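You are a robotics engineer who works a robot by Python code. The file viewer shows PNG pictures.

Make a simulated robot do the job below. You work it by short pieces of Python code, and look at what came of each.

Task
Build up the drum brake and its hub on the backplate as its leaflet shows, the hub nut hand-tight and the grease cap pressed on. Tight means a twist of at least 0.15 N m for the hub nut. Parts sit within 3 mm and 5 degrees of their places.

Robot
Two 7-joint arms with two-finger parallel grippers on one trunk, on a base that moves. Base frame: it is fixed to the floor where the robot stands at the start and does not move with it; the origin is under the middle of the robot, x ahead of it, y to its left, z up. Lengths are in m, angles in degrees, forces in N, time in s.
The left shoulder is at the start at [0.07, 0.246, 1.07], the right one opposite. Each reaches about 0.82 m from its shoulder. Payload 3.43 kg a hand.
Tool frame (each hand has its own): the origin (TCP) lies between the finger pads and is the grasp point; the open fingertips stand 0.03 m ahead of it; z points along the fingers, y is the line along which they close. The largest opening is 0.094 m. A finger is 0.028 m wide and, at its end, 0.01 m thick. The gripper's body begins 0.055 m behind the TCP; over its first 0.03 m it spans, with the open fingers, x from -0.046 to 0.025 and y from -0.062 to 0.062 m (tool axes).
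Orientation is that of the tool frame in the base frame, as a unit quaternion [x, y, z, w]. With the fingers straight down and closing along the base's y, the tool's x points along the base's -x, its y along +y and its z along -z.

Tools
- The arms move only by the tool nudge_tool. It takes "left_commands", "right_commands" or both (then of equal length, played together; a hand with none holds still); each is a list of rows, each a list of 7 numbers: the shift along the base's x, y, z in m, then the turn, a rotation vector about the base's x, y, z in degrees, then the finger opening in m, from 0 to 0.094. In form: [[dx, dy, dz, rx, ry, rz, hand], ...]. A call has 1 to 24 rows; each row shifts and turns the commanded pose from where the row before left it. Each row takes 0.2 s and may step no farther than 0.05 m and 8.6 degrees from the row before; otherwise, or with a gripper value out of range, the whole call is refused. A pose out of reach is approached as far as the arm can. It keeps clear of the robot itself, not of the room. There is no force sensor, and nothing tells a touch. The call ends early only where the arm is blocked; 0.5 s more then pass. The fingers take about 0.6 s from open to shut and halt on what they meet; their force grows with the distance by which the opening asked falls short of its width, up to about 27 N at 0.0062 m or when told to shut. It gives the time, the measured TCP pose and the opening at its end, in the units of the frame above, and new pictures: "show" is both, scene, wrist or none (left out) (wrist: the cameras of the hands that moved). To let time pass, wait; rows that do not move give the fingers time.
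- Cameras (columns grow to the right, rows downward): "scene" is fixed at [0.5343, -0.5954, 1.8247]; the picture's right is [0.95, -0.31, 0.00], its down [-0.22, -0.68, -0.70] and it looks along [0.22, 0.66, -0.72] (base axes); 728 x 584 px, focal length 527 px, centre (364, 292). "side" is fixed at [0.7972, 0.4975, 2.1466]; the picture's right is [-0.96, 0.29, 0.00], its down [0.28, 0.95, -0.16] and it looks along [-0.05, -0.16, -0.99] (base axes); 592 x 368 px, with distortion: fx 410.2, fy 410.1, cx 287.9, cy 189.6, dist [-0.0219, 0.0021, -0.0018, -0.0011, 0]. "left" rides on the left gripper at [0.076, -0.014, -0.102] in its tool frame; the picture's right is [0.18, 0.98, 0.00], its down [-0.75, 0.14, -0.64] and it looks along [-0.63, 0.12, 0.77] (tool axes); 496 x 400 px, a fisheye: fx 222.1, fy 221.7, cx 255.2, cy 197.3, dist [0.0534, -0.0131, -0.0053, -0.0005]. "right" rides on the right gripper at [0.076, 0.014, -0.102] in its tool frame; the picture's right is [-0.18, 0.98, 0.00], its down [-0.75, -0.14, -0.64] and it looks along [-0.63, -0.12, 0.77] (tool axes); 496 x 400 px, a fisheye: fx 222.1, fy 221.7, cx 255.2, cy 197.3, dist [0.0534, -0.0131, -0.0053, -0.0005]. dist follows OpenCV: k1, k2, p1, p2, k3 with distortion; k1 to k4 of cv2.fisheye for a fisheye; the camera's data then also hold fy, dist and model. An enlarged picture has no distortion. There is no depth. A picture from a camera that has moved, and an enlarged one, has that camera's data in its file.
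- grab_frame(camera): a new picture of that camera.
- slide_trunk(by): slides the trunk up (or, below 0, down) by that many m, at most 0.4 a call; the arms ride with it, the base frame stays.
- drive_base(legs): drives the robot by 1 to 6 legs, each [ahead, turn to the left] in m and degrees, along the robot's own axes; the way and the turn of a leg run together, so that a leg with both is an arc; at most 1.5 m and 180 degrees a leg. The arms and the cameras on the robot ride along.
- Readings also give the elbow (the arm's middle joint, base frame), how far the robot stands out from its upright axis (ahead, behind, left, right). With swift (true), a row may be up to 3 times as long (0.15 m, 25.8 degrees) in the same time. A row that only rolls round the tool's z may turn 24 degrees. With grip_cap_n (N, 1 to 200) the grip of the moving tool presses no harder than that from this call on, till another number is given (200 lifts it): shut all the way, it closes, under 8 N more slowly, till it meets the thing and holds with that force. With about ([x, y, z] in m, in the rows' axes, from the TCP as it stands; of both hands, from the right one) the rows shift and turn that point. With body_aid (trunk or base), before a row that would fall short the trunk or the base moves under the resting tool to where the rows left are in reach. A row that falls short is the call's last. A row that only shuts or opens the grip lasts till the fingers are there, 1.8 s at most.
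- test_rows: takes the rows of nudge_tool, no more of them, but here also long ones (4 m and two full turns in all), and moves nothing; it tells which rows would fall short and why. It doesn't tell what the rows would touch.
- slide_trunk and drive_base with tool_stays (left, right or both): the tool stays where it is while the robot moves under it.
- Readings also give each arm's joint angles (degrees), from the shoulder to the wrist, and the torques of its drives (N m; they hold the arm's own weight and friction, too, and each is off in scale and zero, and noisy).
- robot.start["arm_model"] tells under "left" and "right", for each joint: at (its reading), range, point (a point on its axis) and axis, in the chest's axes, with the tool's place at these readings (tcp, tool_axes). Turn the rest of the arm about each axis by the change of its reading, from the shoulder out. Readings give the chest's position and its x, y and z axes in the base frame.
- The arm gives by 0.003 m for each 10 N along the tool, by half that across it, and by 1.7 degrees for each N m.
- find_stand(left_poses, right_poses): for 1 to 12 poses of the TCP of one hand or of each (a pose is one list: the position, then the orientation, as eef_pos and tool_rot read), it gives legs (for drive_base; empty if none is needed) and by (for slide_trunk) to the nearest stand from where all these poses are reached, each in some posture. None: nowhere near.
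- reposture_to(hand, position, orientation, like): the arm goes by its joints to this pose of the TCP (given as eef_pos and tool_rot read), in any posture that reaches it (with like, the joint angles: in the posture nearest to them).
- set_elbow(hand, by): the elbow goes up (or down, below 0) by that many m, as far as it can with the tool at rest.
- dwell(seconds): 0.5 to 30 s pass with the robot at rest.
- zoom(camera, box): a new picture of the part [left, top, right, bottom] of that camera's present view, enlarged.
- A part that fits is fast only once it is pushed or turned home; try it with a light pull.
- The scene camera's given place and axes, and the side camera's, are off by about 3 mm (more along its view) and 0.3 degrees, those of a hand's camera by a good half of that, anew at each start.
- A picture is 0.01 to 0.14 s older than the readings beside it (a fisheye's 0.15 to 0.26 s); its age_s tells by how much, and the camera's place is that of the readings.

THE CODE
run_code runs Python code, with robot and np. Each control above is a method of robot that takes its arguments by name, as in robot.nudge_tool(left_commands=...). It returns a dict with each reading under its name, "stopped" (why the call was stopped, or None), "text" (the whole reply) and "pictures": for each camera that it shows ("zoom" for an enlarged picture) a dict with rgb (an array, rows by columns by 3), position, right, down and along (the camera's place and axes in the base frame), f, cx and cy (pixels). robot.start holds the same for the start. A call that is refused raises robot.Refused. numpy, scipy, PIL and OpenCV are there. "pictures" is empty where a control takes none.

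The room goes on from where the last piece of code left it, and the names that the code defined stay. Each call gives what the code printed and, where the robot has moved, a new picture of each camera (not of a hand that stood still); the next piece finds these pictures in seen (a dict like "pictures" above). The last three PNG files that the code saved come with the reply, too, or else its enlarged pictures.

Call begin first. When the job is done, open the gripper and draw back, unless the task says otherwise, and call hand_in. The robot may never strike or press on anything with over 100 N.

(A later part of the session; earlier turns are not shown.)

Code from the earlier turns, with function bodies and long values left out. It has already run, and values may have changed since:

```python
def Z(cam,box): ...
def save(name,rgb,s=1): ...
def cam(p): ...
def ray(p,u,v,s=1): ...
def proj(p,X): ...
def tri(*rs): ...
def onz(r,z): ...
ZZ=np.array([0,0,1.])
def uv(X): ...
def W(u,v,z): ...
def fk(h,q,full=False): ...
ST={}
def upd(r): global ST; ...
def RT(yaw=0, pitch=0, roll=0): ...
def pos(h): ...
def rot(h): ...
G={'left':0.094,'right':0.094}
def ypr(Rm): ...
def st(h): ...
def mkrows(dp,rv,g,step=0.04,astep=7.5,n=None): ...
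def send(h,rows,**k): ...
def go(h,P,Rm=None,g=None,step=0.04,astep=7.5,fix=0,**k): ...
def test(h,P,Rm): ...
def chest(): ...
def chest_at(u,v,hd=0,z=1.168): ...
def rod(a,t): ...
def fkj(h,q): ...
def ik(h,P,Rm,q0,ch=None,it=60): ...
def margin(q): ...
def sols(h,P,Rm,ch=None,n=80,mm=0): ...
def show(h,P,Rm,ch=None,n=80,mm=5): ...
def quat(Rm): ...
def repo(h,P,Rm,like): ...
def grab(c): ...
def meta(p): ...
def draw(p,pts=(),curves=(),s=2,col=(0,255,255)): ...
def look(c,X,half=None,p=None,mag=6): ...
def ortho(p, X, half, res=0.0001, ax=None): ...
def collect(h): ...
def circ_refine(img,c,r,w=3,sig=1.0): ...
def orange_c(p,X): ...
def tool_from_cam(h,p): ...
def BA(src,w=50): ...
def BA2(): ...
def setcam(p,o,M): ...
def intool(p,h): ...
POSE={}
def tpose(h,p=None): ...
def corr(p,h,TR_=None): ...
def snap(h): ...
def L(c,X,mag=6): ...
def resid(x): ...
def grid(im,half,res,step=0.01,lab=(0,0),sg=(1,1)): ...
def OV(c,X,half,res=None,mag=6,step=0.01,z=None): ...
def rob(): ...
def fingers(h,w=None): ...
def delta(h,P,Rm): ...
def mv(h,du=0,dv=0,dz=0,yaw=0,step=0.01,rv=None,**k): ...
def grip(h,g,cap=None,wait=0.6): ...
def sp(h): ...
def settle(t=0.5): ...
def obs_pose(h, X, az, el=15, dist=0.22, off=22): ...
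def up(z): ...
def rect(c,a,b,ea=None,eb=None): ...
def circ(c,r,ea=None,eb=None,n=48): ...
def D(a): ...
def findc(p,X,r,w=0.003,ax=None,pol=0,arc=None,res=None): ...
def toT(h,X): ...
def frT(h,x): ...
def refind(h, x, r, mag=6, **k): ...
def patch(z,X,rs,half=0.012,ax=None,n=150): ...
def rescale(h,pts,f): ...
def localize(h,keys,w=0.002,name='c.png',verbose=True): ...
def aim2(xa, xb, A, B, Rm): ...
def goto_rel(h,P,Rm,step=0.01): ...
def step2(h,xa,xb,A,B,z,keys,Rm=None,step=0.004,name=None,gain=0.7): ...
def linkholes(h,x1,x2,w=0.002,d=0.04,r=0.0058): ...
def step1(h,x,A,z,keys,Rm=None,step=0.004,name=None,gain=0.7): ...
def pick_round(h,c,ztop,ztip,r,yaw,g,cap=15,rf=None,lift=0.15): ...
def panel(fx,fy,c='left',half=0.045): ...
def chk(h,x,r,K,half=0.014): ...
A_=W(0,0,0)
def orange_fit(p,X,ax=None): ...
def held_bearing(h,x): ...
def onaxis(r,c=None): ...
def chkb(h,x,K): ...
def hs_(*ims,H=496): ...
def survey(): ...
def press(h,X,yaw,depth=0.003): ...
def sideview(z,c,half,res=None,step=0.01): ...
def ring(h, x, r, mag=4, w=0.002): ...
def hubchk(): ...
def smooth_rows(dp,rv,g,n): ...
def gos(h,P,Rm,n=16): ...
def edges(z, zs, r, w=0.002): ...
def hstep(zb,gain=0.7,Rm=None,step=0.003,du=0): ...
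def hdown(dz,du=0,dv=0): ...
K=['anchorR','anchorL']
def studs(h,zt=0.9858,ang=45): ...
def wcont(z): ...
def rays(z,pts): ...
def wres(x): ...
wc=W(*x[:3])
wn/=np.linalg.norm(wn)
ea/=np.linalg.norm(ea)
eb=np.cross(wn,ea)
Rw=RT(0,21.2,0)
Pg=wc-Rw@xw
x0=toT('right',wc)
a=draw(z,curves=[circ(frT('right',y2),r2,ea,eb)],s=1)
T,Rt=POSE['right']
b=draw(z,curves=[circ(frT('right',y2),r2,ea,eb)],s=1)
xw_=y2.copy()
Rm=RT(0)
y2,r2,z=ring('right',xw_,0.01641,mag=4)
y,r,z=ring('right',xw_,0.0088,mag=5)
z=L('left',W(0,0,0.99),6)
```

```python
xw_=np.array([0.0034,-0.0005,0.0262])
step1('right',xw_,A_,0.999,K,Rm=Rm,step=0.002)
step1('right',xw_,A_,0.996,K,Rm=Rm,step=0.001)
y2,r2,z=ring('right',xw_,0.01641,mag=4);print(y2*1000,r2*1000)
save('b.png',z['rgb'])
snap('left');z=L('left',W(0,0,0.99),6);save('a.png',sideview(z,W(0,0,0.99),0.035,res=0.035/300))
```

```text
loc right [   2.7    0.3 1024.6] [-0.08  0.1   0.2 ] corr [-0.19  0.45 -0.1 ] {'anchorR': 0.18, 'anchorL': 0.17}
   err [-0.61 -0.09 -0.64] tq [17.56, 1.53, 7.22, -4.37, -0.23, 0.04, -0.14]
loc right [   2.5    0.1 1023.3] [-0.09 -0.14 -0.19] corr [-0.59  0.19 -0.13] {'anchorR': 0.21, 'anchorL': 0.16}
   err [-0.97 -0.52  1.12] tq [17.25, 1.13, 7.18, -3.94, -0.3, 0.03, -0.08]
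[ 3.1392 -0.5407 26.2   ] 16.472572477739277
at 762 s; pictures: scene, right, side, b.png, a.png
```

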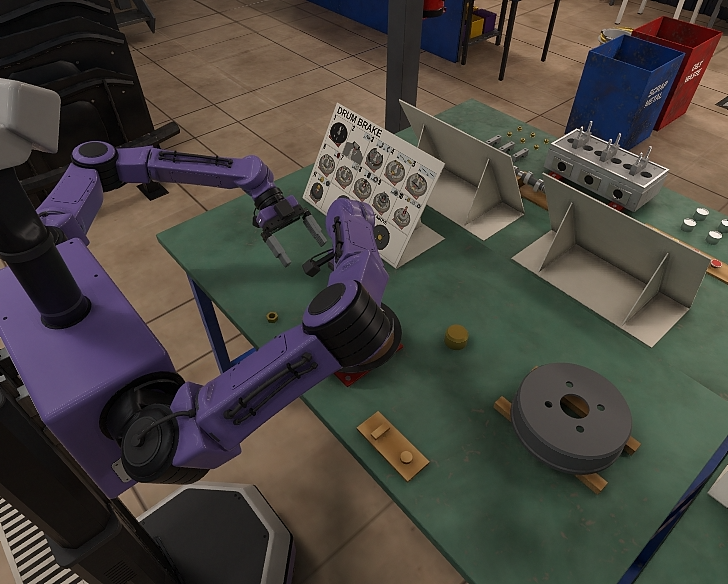

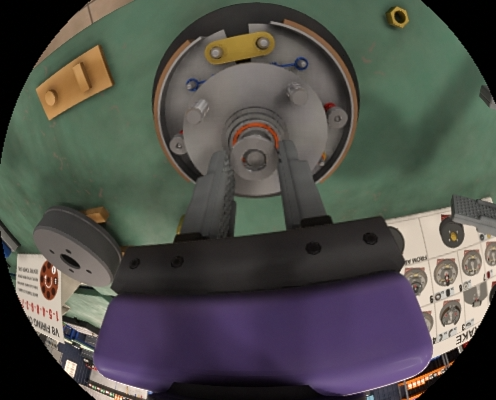

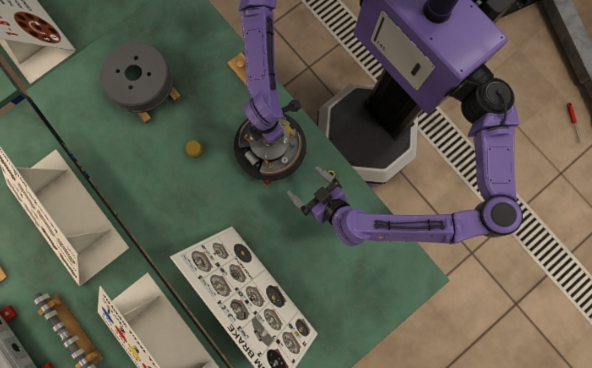

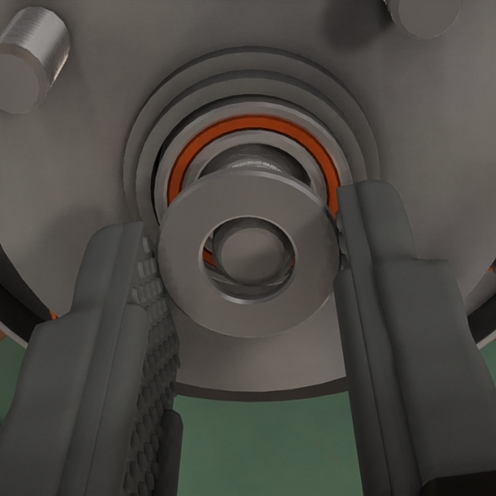

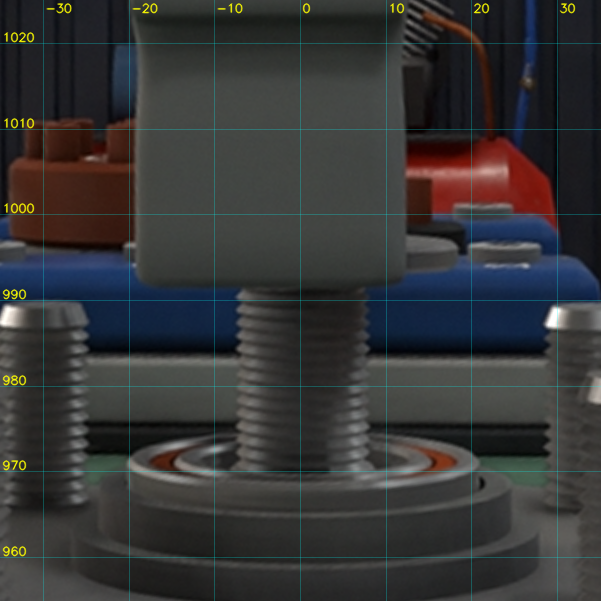

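```python
step1('right',xw_,A_,0.9945,K,Rm=Rm,step=0.001,gain=0.9)
step1('right',xw_,A_,0.990,K,Rm=Rm,step=0.001,gain=0.6)
y2,r2,z=ring('right',xw_,0.01641,mag=4);print(y2*1000,r2*1000)
save('b.png',z['rgb'])
snap('left');z=L('left',W(0,0,0.99),6);save('a.png',sideview(z,W(0,0,0.99),0.035,res=0.035/300))
```

```text
loc right [   3.9    0.5 1021. ] [-0.11 -0.2  -0.15] corr [-0.12  0.02 -0.27] {'anchorR': 0.17, 'anchorL': 0.16}
   err [ 0.38 -0.01  0.36] tq [17.21, 1.9, 7.12, -3.46, -0.27, 0.01, -0.16]
loc right [   3.6    0.1 1016. ] [-0.04  0.07  0.26] corr [ 0.34  0.01 -0.19] {'anchorR': 0.15, 'anchorL': 0.18}
   err [ 0.25 -0.33 -0.23] tq [17.51, 1.31, 6.64, -3.51, -0.21, 0.04, -0.08]
[ 3.1402 -0.507  26.2   ] 16.52463854603213
at 765 s; pictures: scene, right, side, b.png, a.png
```

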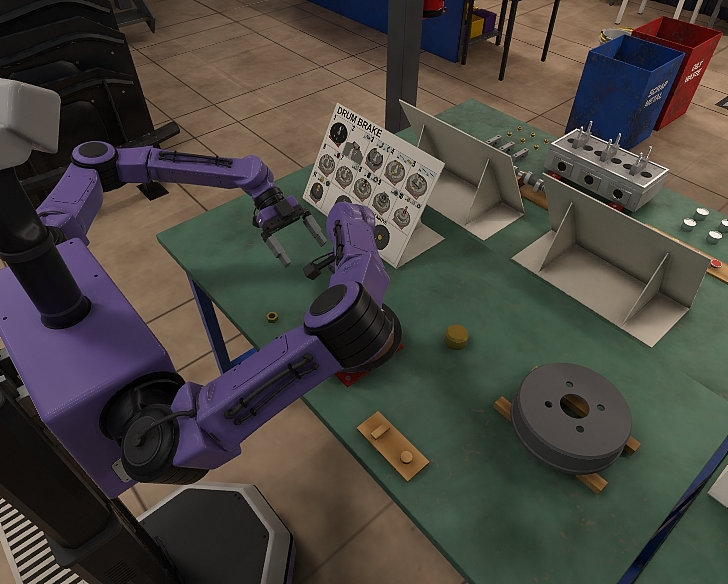

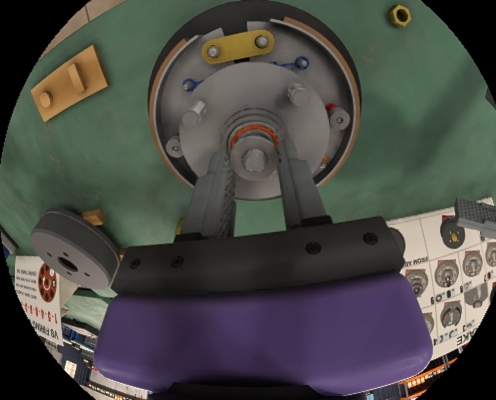

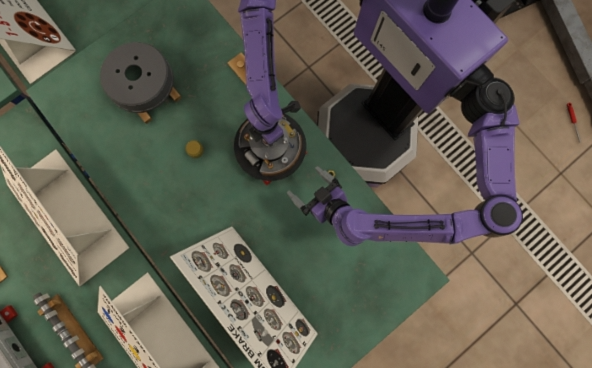

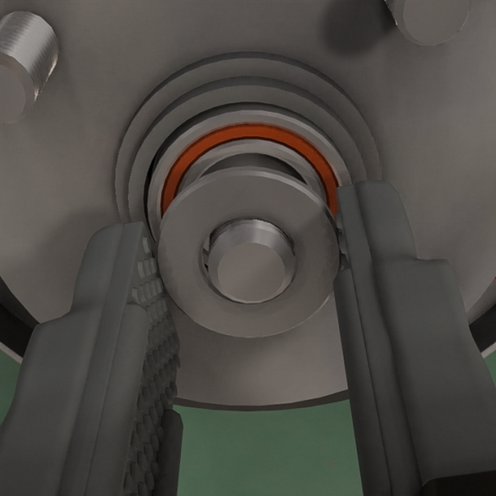

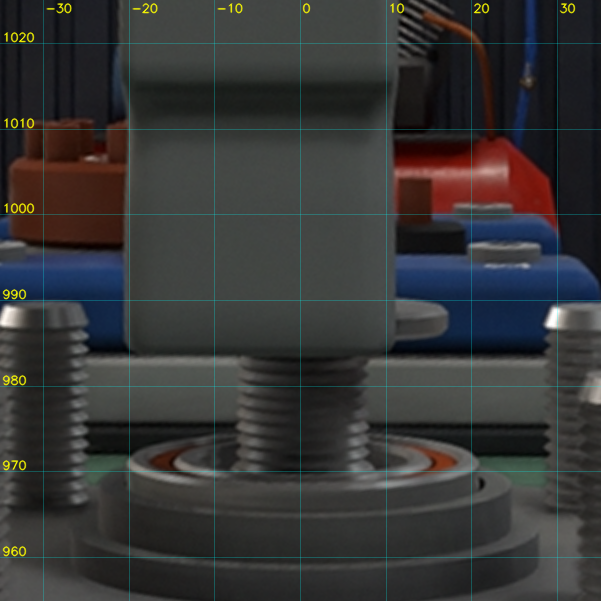

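```python
step1('right',xw_,A_,0.982,K,Rm=Rm,step=0.002,gain=0.5)
step1('right',xw_,A_,0.9762,K,Rm=Rm,step=0.0015,gain=0.5)
grip('right',0.044);mv('right',dz=0.02,step=0.005);mv('right',dz=0.04,step=0.02);settle()
snap('right');save('b.png',L('right',W(0,0,0.975),5)['rgb'])
snap('left');z=L('left',W(0,0,0.98),6);save('a.png',sideview(z,W(0,0,0.98),0.035,res=0.035/400))
```

```text
loc right [   3.5    1.1 1008.3] [-0.02  0.13  0.16] corr [-0.36  0.2  -0.35] {'anchorR': 0.19, 'anchorL': 0.15}
   err [0.13 0.63 0.09] tq [17.69, 1.53, 6.95, -3.51, -0.23, -0.02, -0.17]
loc right [   3.2    0.1 1002.6] [-0.12 -0.15 -0.19] corr [ 0.13  0.68 -0.38] {'anchorR': 0.18, 'anchorL': 0.2}
   err [-0.26 -0.52  0.19] tq [17.63, 0.62, 7.47, -3.85, -0.38, -0.03, -0.12]
right width 0.044
at 773 s; pictures: scene, right, side, b.png, a.png
```

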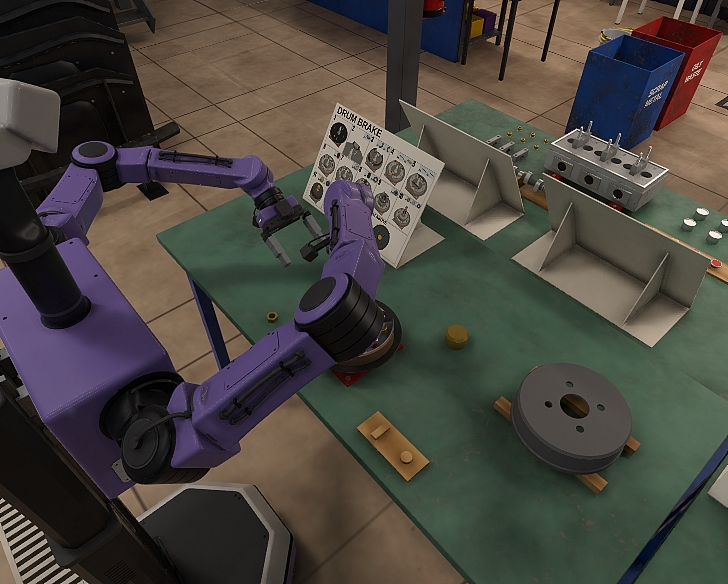

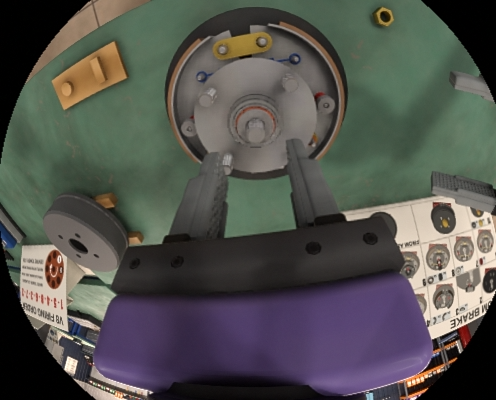

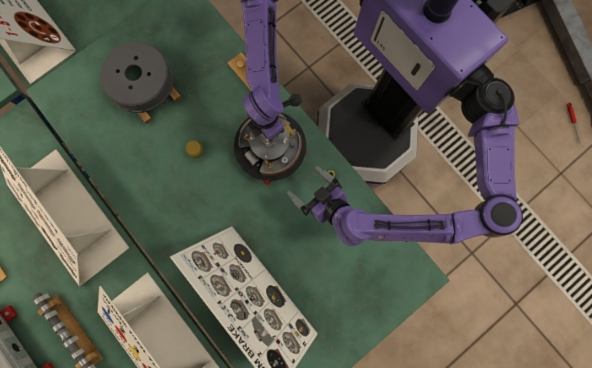

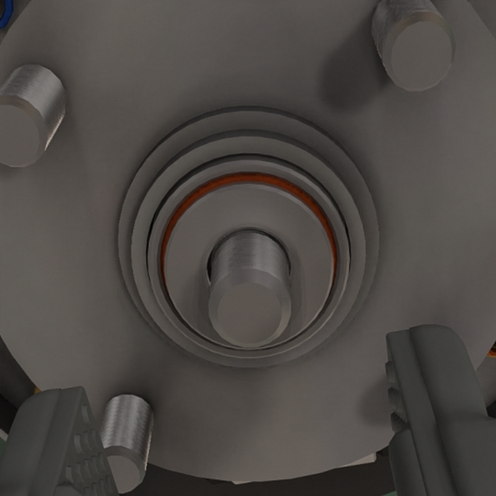

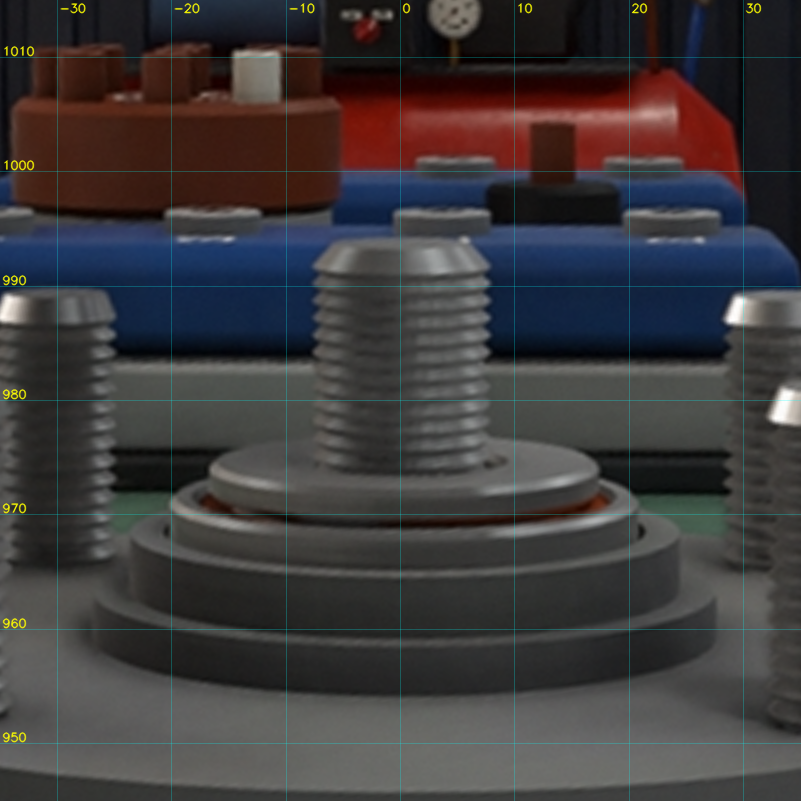

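```python
Po,Ro=obs_pose('right',W(0,0,0.98),80,8,0.33,15);print(uv(Po),ypr(Ro))
go('right',W(0,-0.2,1.10),RT(40,0),g=0.094,step=0.03);
test('right',Po,Ro)
go('right',Po+0.04*ZZ,Ro,step=0.03);go('right',Po,Ro,step=0.02);settle();sp('right')
go('left',W(-0.06,0.2,1.06),RT(-45,20),step=0.03,g=0.045)
go('left',W(-0.0964,0.1885,0.94),RT(0),step=0.03);settle();sp('left')
Xn=W(-0.0964,0.1885,0.8634)
z=L('left',Xn,6);save('a.png',z['rgb']);save('b.png',OV('left',Xn,0.02,z=z))
```

```text
[-0.0207 -0.1968  1.035 ] [80. 57.  0.]
every row is in reach
right uvz [ -20.8 -195.1 1034.8] ypr [79.88 56.79  0.5 ] w 0.094 q [103  79  70 100 -14 -71 -58] tq [11.75, -1.96, 8.86, 0.04, 0.39, 0.39, -0.12]
left uvz [-97.6 187.4 940.5] ypr [-0.05 -0.18 -0.24] w 0.0455 q [131  23  40 116 -45 -59  80] tq [13.13, 0.45, 5.11, -3.13, 0.09, 0.02, -0.05]
at 783 s; pictures: scene, right, left, side, a.png, b.png
```

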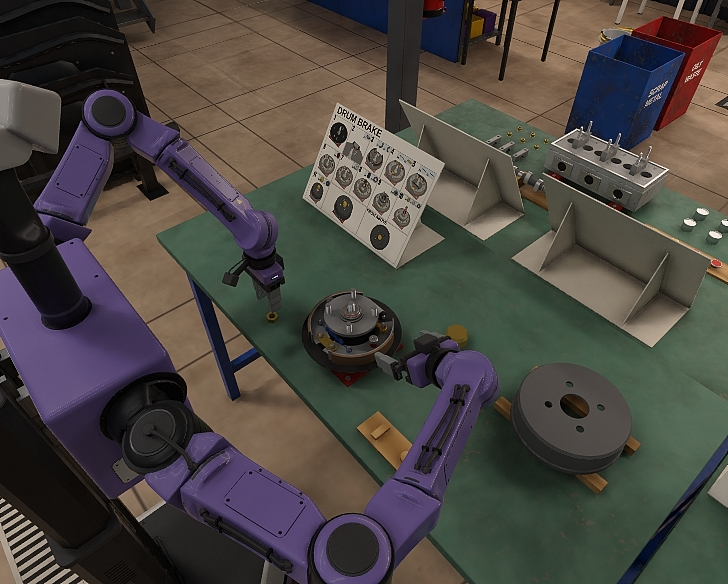

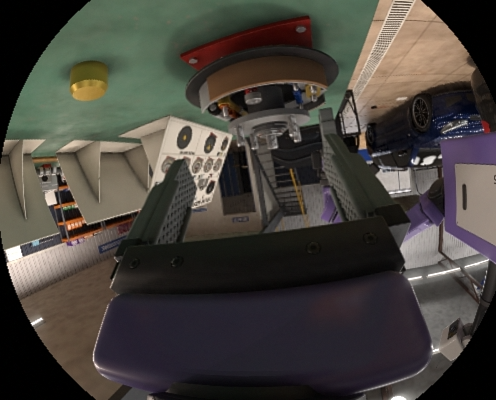

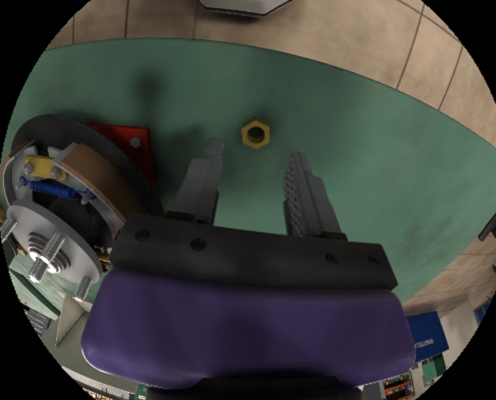

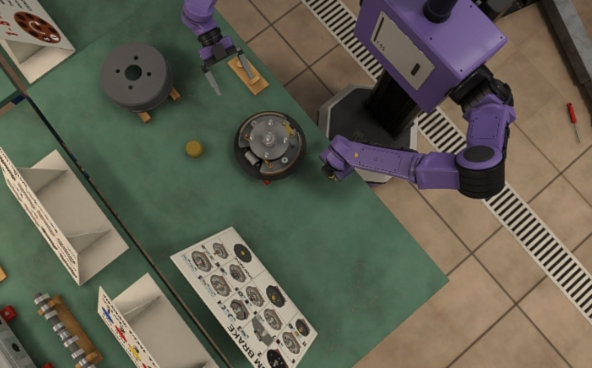

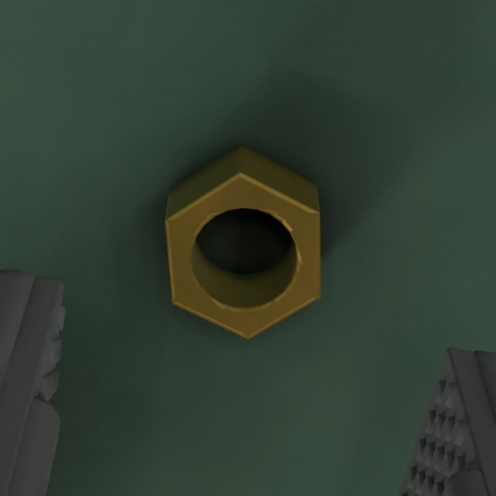

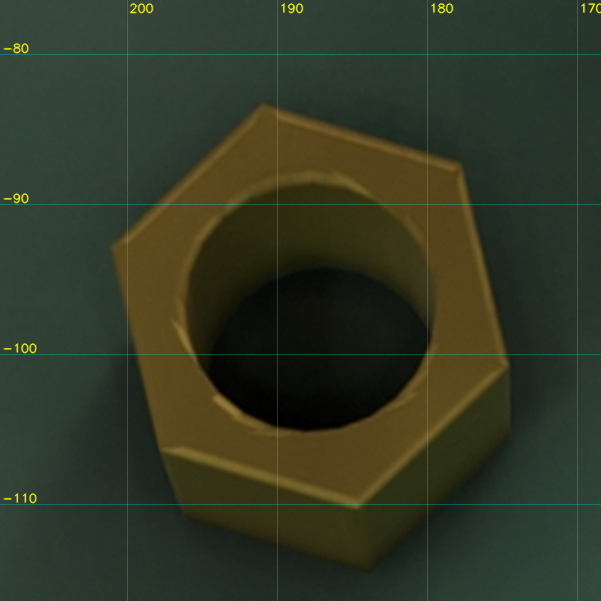

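```python
Xn=W(-0.0968,0.1878,0.8634);Rn=RT(13.4)
go('left',W(-0.0968,0.1878,0.895),Rn,g=0.036,step=0.012,astep=4);settle();sp('left')
z=L('left',Xn,6);e=findc(z,Xn,0.0085,0.002);print(uv(e)*1000)
go('left',np.r_[e[:2],0.8834],Rn,step=0.004);settle();sp('left')
z=L('left',Xn,6);e=findc(z,Xn,0.0085,0.002);print(uv(e)*1000,toT('left',e)*1000)
save('b.png',OV('left',Xn,0.025,z=z))
```

```text
left uvz [-95.9 189.5 896.5] ypr [13.27 -0.29 -0.13] w 0.0363 q [128  17  35 114 -48 -50  91] tq [13.91, 1.2, 4.58, -3.0, 0.08, 0.0, -0.05]
[-96.29   188.5862 863.4   ]
left uvz [-96.2 187.8 883.1] ypr [13.19  0.04  0.26] w 0.0363 q [126  16  34 113 -51 -48  93] tq [13.75, 1.02, 4.4, -2.89, 0.04, 0.02, -0.02]
[-95.865  188.5437 863.4   ] [-0.4659  0.5245 19.6823]
at 787 s; pictures: scene, left, side, b.png
```

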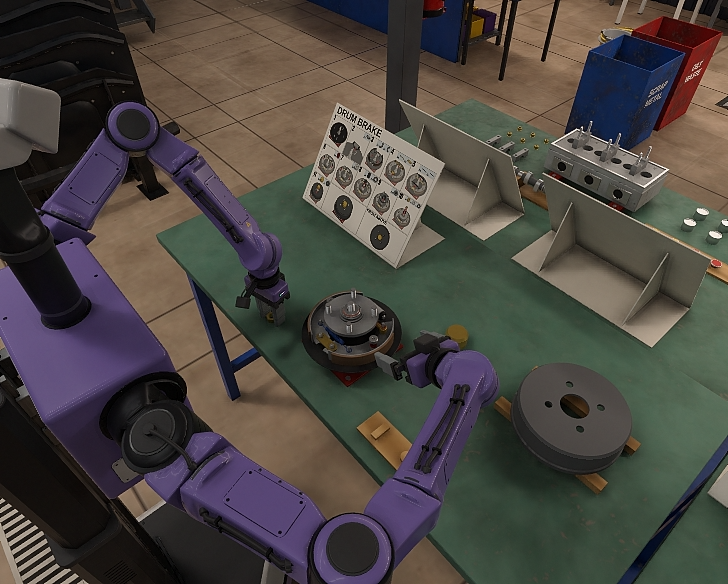

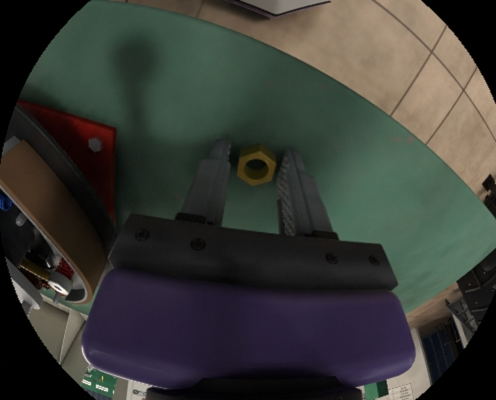

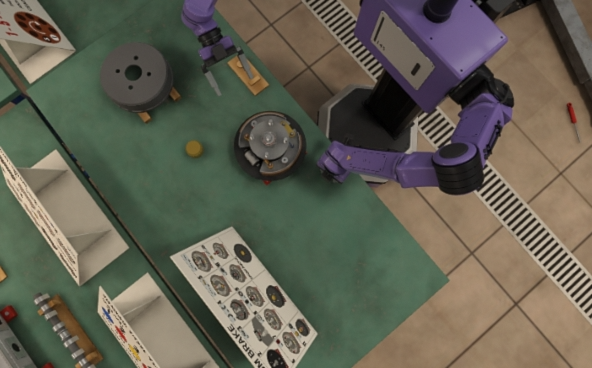

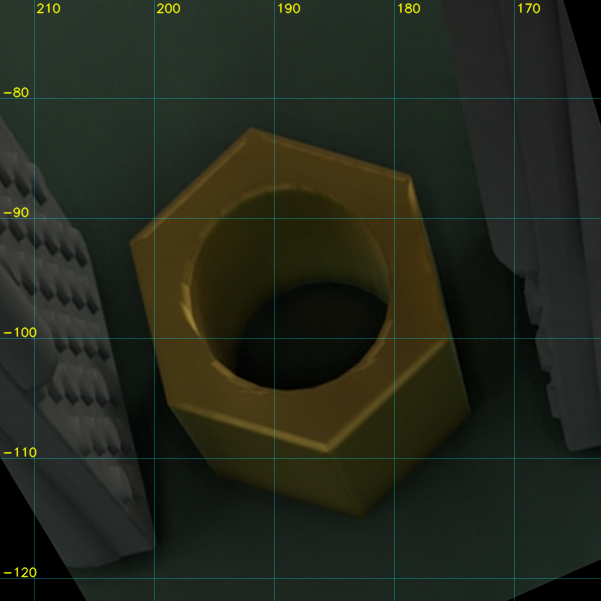

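```python
grip('left',0.0,cap=200);sp('left')
xn_,z=refind('left',np.array([-0.0005,0.0003,0.0197]),0.0085,w=0.0015);print(xn_*1000);a=patch(z,frT('left',xn_),0.0085,half=0.018)
mv('left',dz=0.02);go('left',W(-0.0964,0.1885,1.06),Rn,step=0.03);settle()
go('left',W(0,0,1.045),RT(0),step=0.03);settle();sp('left')
xn_,z=refind('left',xn_,0.0085,w=0.0015);print(xn_*1000);b=patch(z,frT('left',xn_),0.0085,half=0.018)
save('b.png',np.hstack([a,b]))
localize('left',K)
test('left',W(0,0,1.03),RT(60))
snap('right');z=L('right',W(0,0,1.0),6);save('a.png',sideview(z,W(0,0,1.0),0.04,res=0.04/400))
```

```text
left width 0.0231
left uvz [-96.7 187.8 882. ] ypr [13.72  0.09  0.21] w 0.0231 q [126  16  34 113 -51 -48  93] tq [13.49, 1.03, 4.42, -2.61, 0.06, -0.02, -0.07]
[-0.6063 -0.2525 19.7   ]
left uvz [   1.1   -1.  1044.3] ypr [ 0.07  0.06 -0.35] w 0.0231 q [122  -9  54  63 -15 -88  80] tq [15.58, 4.46, 4.24, -5.71, 0.07, 0.02, -0.04]
[-0.4788 -0.3375 19.7   ]
loc left [   0.8   -1.9 1044.2] [ 0.07  0.06 -0.36] corr [ 0.05 -0.97 -0.06] {'anchorR': 0.05, 'anchorL': 0.04}
every row is in reach
at 794 s; pictures: scene, left, side, b.png, c.png, a.png
```

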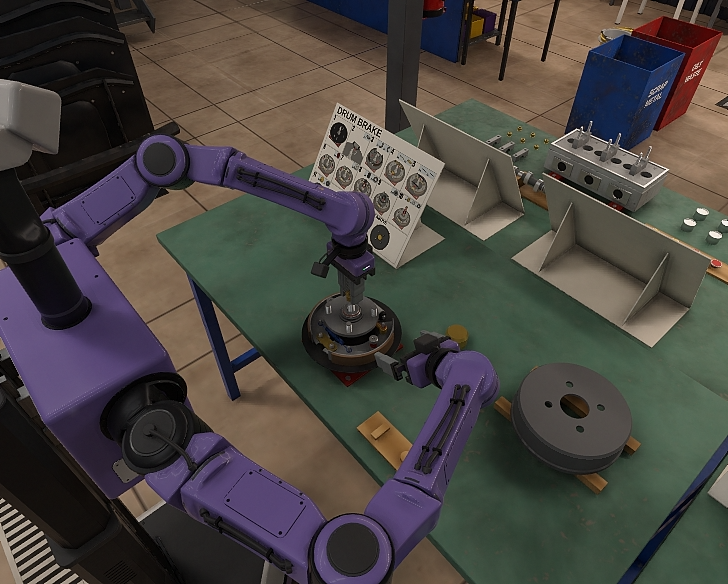

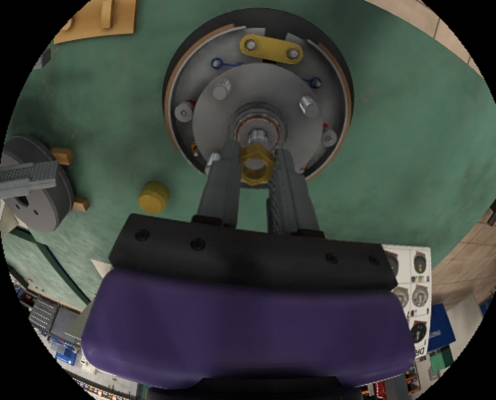

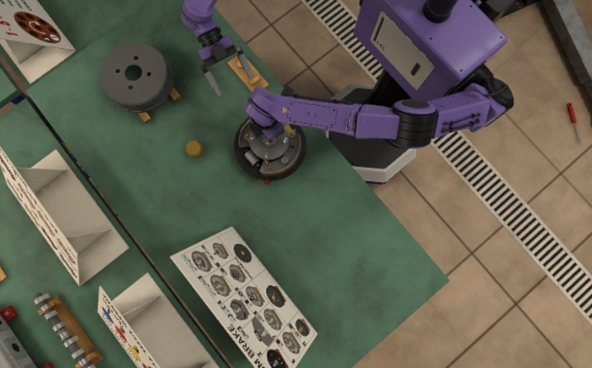

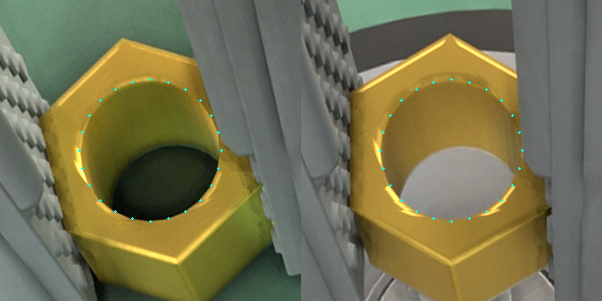

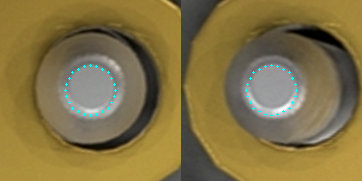

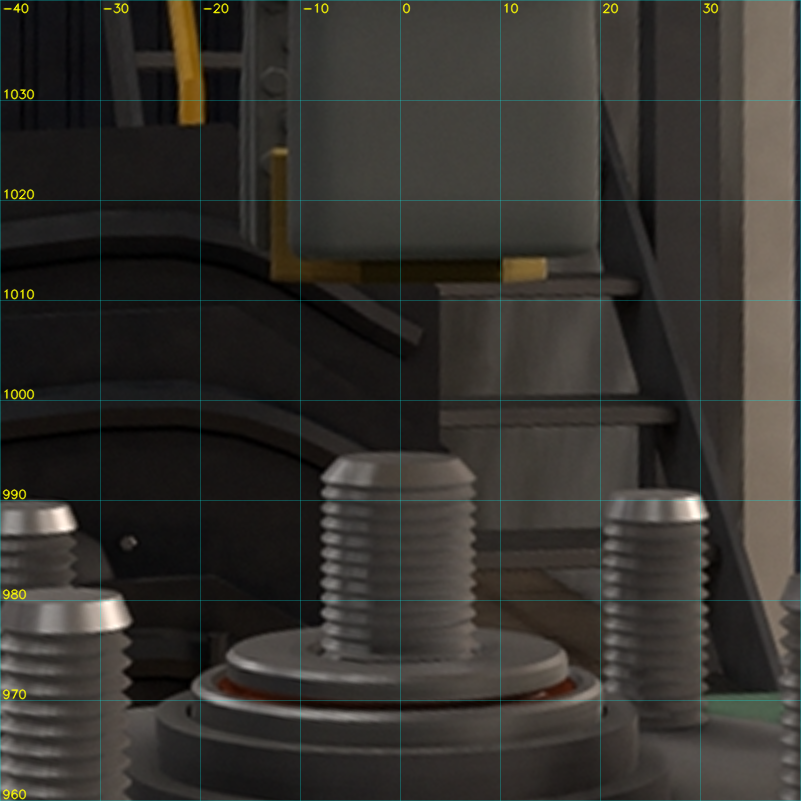

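```python
xn_=np.array([-0.0005,-0.0003,0.0194]);Rm=RT(0)
step1('left',xn_,A_,0.9946+0.013+0.005,K,Rm=Rm,step=0.004,gain=1.0)
step1('left',xn_,A_,0.9946+0.013+0.001,K,Rm=Rm,step=0.002,gain=0.8)
step1('left',xn_,A_,0.9946+0.013-0.002,K,Rm=Rm,step=0.001,gain=0.8)
save('b.png',L('left',frT('left',xn_),6)['rgb'])
snap('right');z=L('right',W(0,0,0.995),6);save('a.png',sideview(z,W(0,0,0.995),0.03,res=0.03/300))
```

```text
loc left [  -1.8   -0.9 1032.2] [ 0.05 -0.27 -0.08] corr [ 0.1  -0.72 -0.66] {'anchorR': 0.32, 'anchorL': 0.35}
   err [-1.42 -1.23  0.25] tq [15.61, 4.67, 4.3, -5.59, 0.09, 0.01, -0.06]
loc left [  -0.3   -0.1 1027.7] [0.05 0.08 0.3 ] corr [-0.15 -0.22 -0.24] {'anchorR': 0.33, 'anchorL': 0.27}
   err [ 0.21 -0.34 -0.3 ] tq [15.93, 4.7, 4.3, -5.65, 0.09, 0.01, -0.04]
loc left [  -0.7    0.1 1025.6] [0.06 0.04 0.29] corr [-0.42  0.27 -0.44] {'anchorR': 0.34, 'anchorL': 0.27}
   err [-0.21 -0.11  0.55] tq [15.55, 3.89, 4.12, -6.03, 0.08, 0.01, -0.06]
at 798 s; pictures: scene, left, side, b.png, a.png
```

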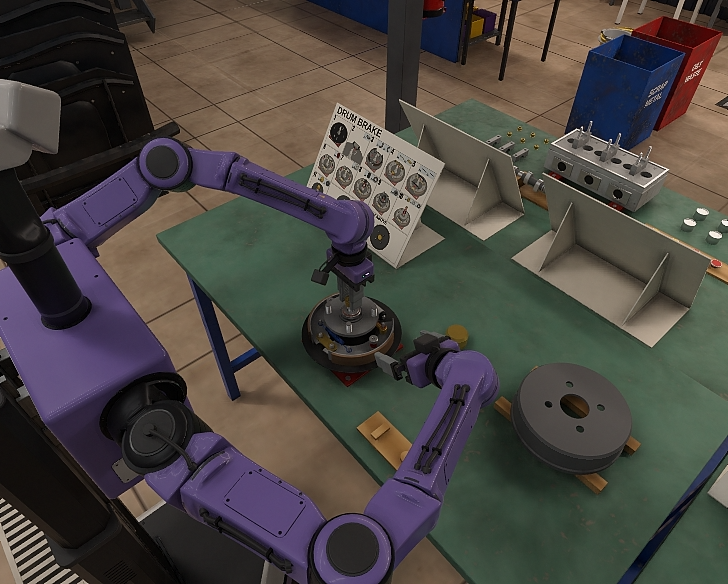

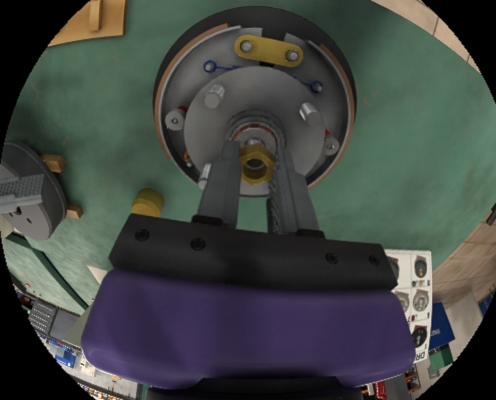

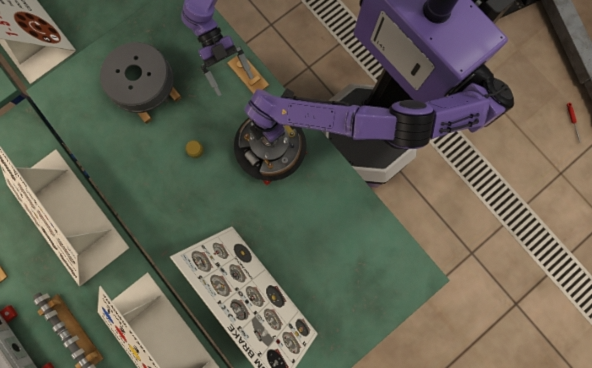

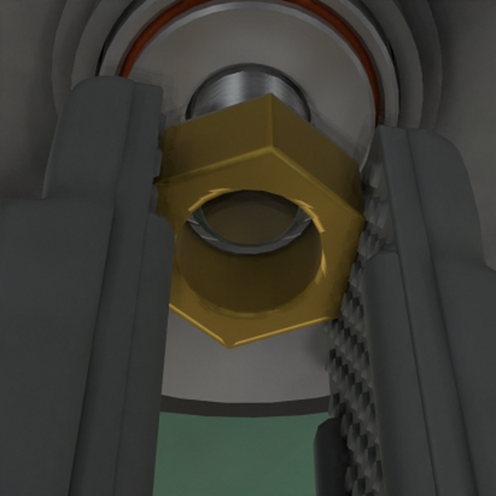

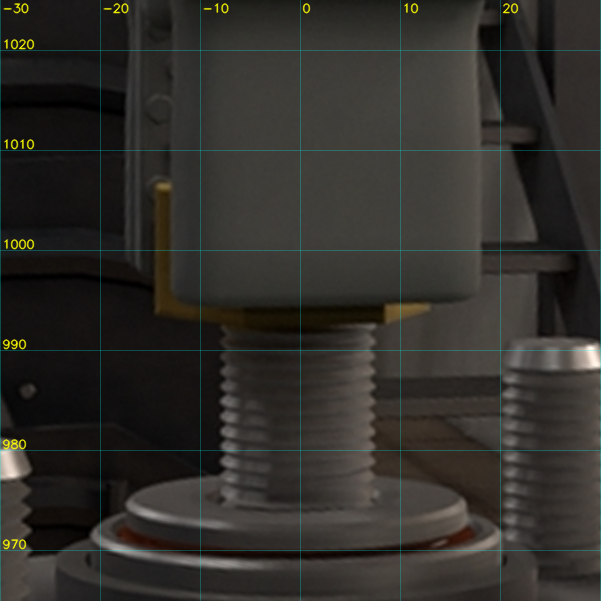

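```python
for i in range(8):
    zc=frT('left',xn_)[2]
    step1('left',xn_,A_,zc-0.002,K,Rm=Rm,step=0.001,gain=0.4)
    tq=ST['left_joint torques'];print(round(frT('left',xn_)[2]-0.013,4))
    if tq[0]<14.3: break
save('b.png',L('left',frT('left',xn_),6)['rgb'])
snap('right');z=L('right',W(0,0,0.99),6);save('a.png',sideview(z,W(0,0,0.99),0.03,res=0.03/300))
```

```text
loc left [  -0.3    0.1 1023.3] [-0.45  0.12 -0.36] corr [-0.04 -1.02 -0.38] {'anchorR': 0.3, 'anchorL': 0.26}
   err [ 0.21 -0.3  -0.2 ] tq [15.92, 4.74, 4.59, -5.7, 0.07, 0.09, -0.06]
0.991
loc left [   0.6    0.5 1021.7] [ 0.25 -0.31  0.03] corr [ 0.26 -0.27  0.13] {'anchorR': 0.06, 'anchorL': 0.04}
   err [0.96 0.17 0.33] tq [16.17, 4.41, 4.46, -5.32, 0.07, 0.01, -0.08]
0.9893
loc left [  -0.5    0.8 1019.2] [0.22 0.44 0.06] corr [-0.09 -0.3  -0.5 ] {'anchorR': 0.31, 'anchorL': 0.28}
   err [ 0.19  0.51 -0.45] tq [15.71, 4.66, 4.4, -5.64, 0.07, 0.01, -0.03]
0.9868
loc left [  -0.6   -0.  1016.9] [-0.28 -0.14  0.13] corr [-0.23 -0.38 -0.51] {'anchorR': 0.29, 'anchorL': 0.25}
   err [-0.2  -0.3  -0.37] tq [15.65, 4.3, 4.81, -5.39, 0.36, 0.06, -0.03]
0.9845
loc left [  -0.3    0.3 1013.9] [-0.18 -0.03  0.11] corr [-0.7   0.58 -0.37] {'anchorR': 0.3, 'anchorL': 0.22}
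   err [ 0.22  0.02 -0.96] tq [15.71, 3.43, 5.13, -4.87, 0.71, 0.04, -0.05]
0.9815
loc left [  -0.2    0.5 1013.6] [ 0.38  0.09 -0.19] corr [-0.57 -0.04 -0.4 ] {'anchorR': 0.3, 'anchorL': 0.22}
   err [0.32 0.15 1.68] tq [14.69, 3.54, 4.76, -3.92, 0.77, 0.33, 0.01]
0.9812
loc left [  -0.3    0.5 1013.7] [ 0.08  0.22 -0.18] corr [-1.05  0.15 -0.36] {'anchorR': 0.35, 'anchorL': 0.22}
   err [0.23 0.17 2.1 ] tq [12.65, 2.26, 4.07, -2.89, 0.85, -0.05, -0.07]
0.9813
at 807 s; pictures: scene, left, side, b.png, a.png
```

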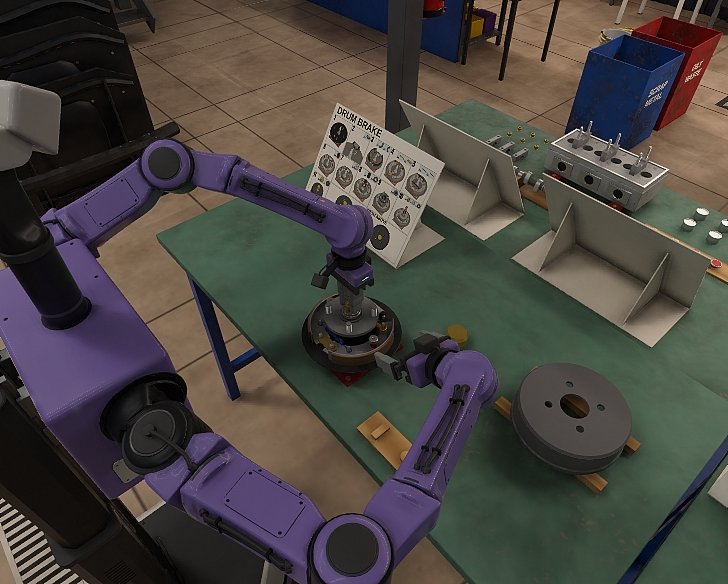

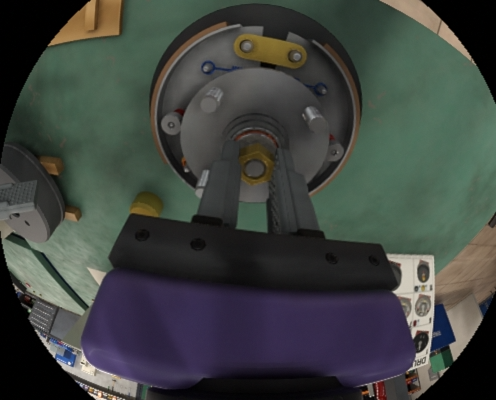

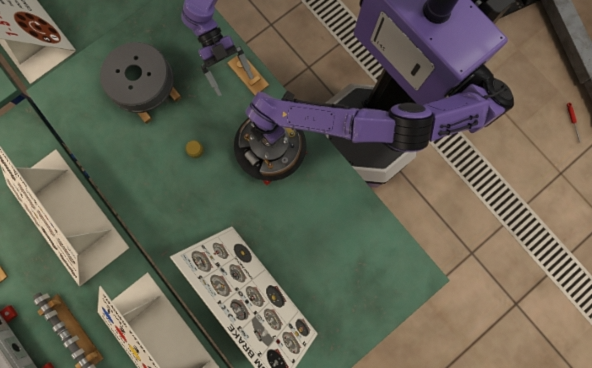

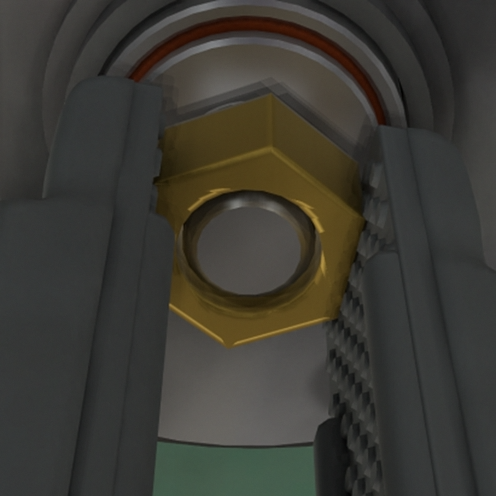

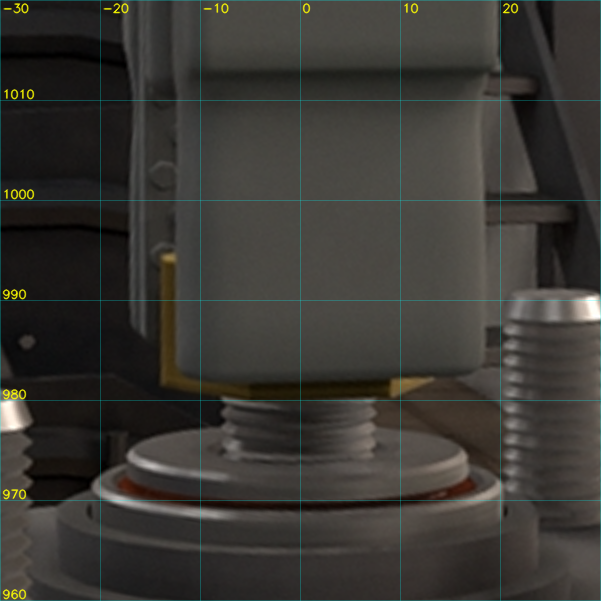

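```python
def turn(h,deg,dz=0,astep=8,x=(-0.0004,0,0.02)):
    T,Rt=POSE[h];n=int(np.ceil(abs(deg)/astep))
    return send(h,[[0,0,dz/n,0,0,deg/n,G[h]]]*n,about=[float(a) for a in Rt@np.array(x)])
def rep(h):
    snap(h);T,Rt=POSE[h];print((uv(T)*1000).round(1),ypr(Rt).round(1),'w',ST[h+'_grip_width'],'j7',round(ST[h+'_joint angles'][6],1) if h+'_joint angles' in ST else '',ST[h+'_joint torques'])
print([k for k in ST if 'left' in k])
mv('left',dz=0.0022,step=0.001);settle();rep('left')
for i in range(4):
    turn('left',-30,-0.002/12);settle();rep('left')
snap('right');z=L('right',W(0,0,0.99),6);save('a.png',sideview(z,W(0,0,0.99),0.03,res=0.03/300))
```

```text
['left_eef_pos', 'left_tool_rot', 'left_grip_width', 'left_joint angles', 'left_joint torques', 'left_elbow', 'trunk travel left (down, up)']
[   0.6    0.  1014. ] [ 0.1  0.2 -0.2] w 0.0231 j7 79.5 [14.39, 2.89, 4.78, -4.0, 0.62, 0.09, -0.07]
[   0.     0.2 1013.7] [-30.2   0.2  -0.1] w 0.0231 j7 53.7 [14.73, 2.14, 5.38, -3.45, 0.59, 0.06, -0.07]
[   0.2   -0.1 1013.7] [-60.2   0.2  -0.1] w 0.0231 j7 27.5 [14.82, 2.35, 5.01, -3.03, 0.37, -0.19, -0.08]
[   0.5    0.3 1013.5] [-90.4   0.1  -0.1] w 0.0231 j7 1.1 [14.5, 1.86, 5.51, -2.15, 0.39, -0.2, -0.06]
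[   0.5    0.7 1014.3] [-120.4    0.1   -0.1] w 0.0231 j7 -25.9 [14.88, 2.13, 5.23, -1.99, 0.07, -0.43, -0.08]
at 815 s; pictures: scene, left, side, a.png
```

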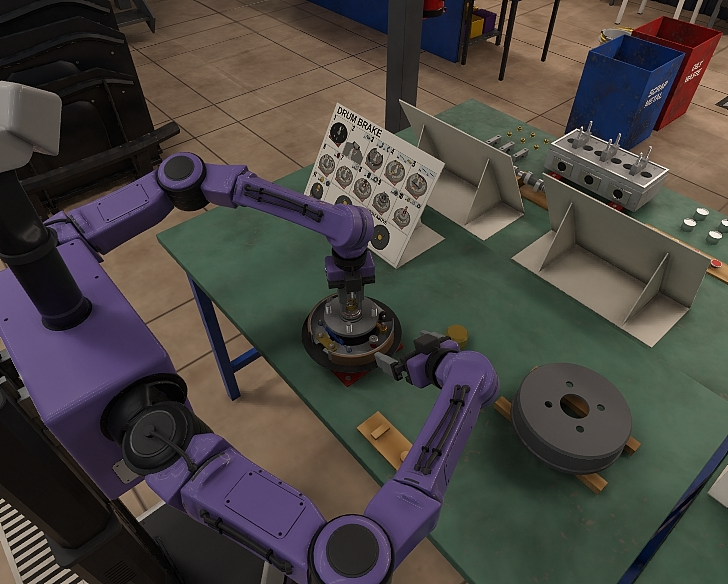

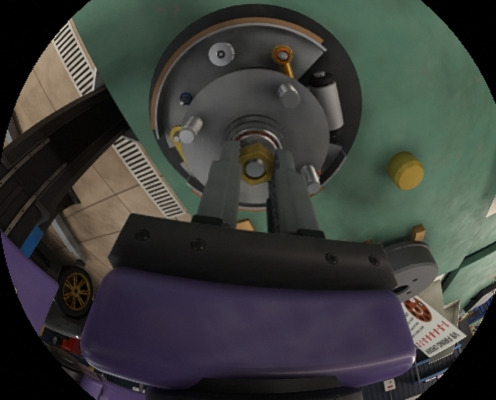

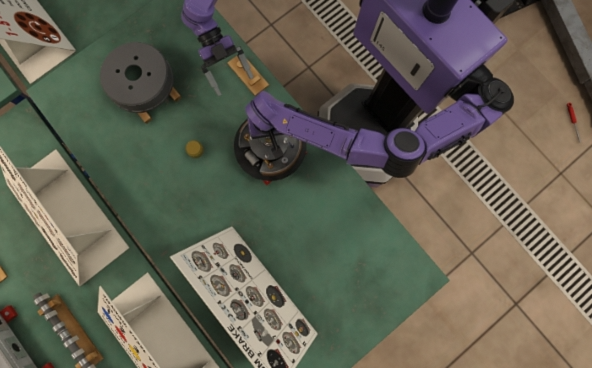

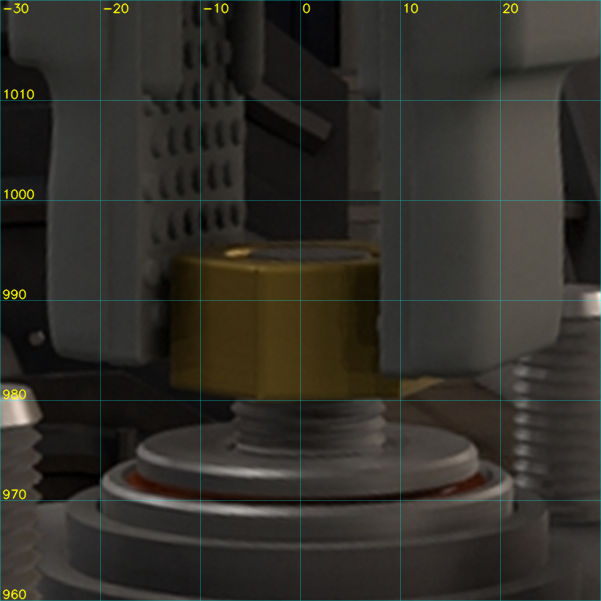

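```python
def nutview(name='a.png'):
    snap('right');z=L('right',W(0,0,0.985),6);im=sideview(z,W(0,0,0.985),0.02,res=0.02/300,step=0.005);save(name,im);return im
for i in range(2):
    turn('left',-60,-0.0015/6);settle();rep('left')
nutview();
snap('left');save('b.png',L('left',frT('left',xn_),6)['rgb'])
```

```text
[   0.5    1.3 1013.9] [179.7   0.1  -0.1] w 0.0231 j7 -80.4 [15.51, 0.68, 6.05, -0.95, 0.15, 0.11, -0.08]
[   0.7    0.1 1013.3] [119.9   0.1  -0.1] w 0.0231 j7 -135.0 [15.65, -0.21, 6.15, 0.49, 0.07, 0.11, -0.09]
at 820 s; pictures: scene, left, side, a.png, b.png
```

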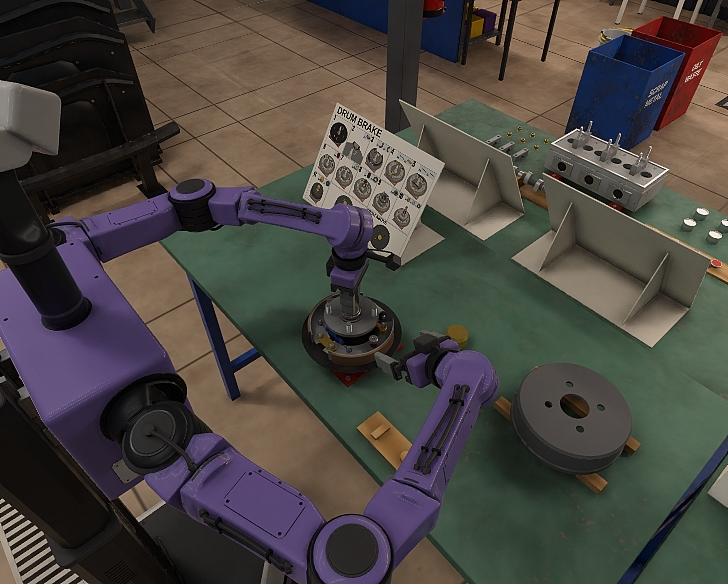

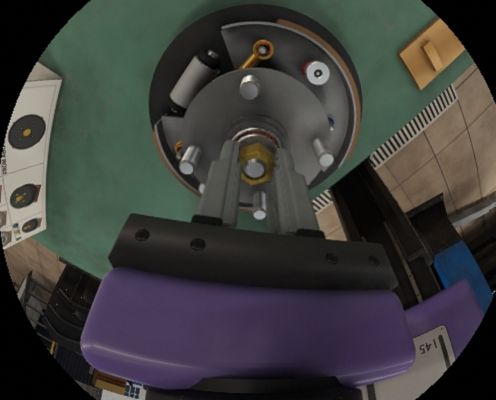

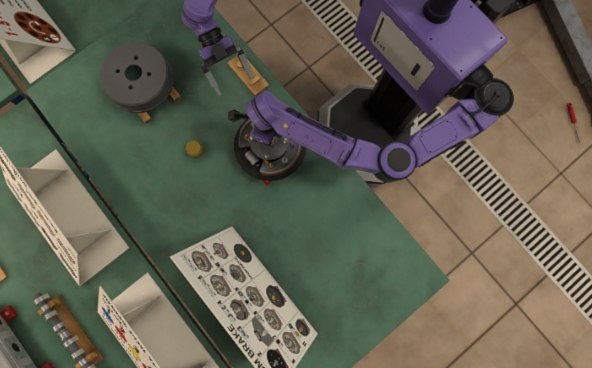

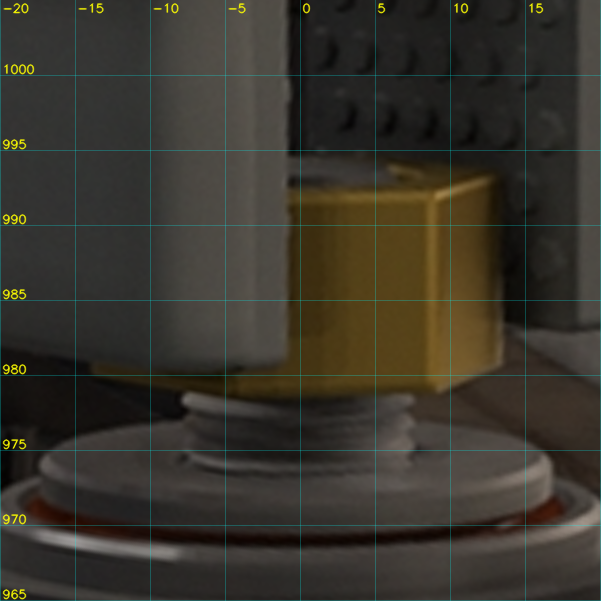

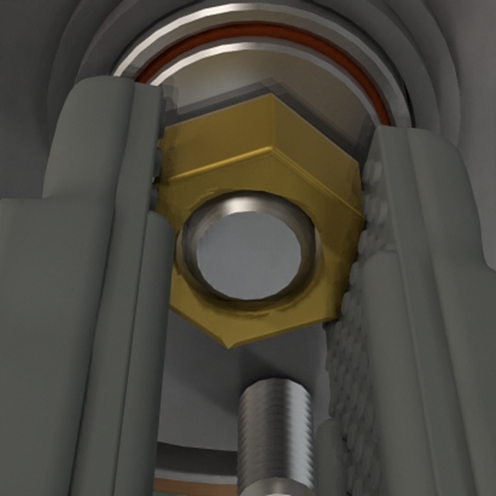

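```python
grip('left',0.038);
a=nutview()
turn('left',300,0,astep=8.4);settle();rep('left')
b=nutview();save('a.png',np.hstack([a,b]))
localize('left',K)
Xn=W(0,0,0.9935)
save('b.png',OV('left',Xn,0.025))
```

```text
left width 0.0378
[  -0.4    2.3 1012.9] [59.7 -0.1  0.1] w 0.0378 j7 129.7 [15.0, 5.93, 2.82, -6.7, 0.05, 0.02, -0.08]
loc left [  -1.1    1.1 1012.7] [59.67 -0.16  0.06] corr [-0.2  -1.47 -0.26] {'anchorR': 0.03, 'anchorL': 0.06}
at 830 s; pictures: scene, left, side, a.png, c.png, b.png
```

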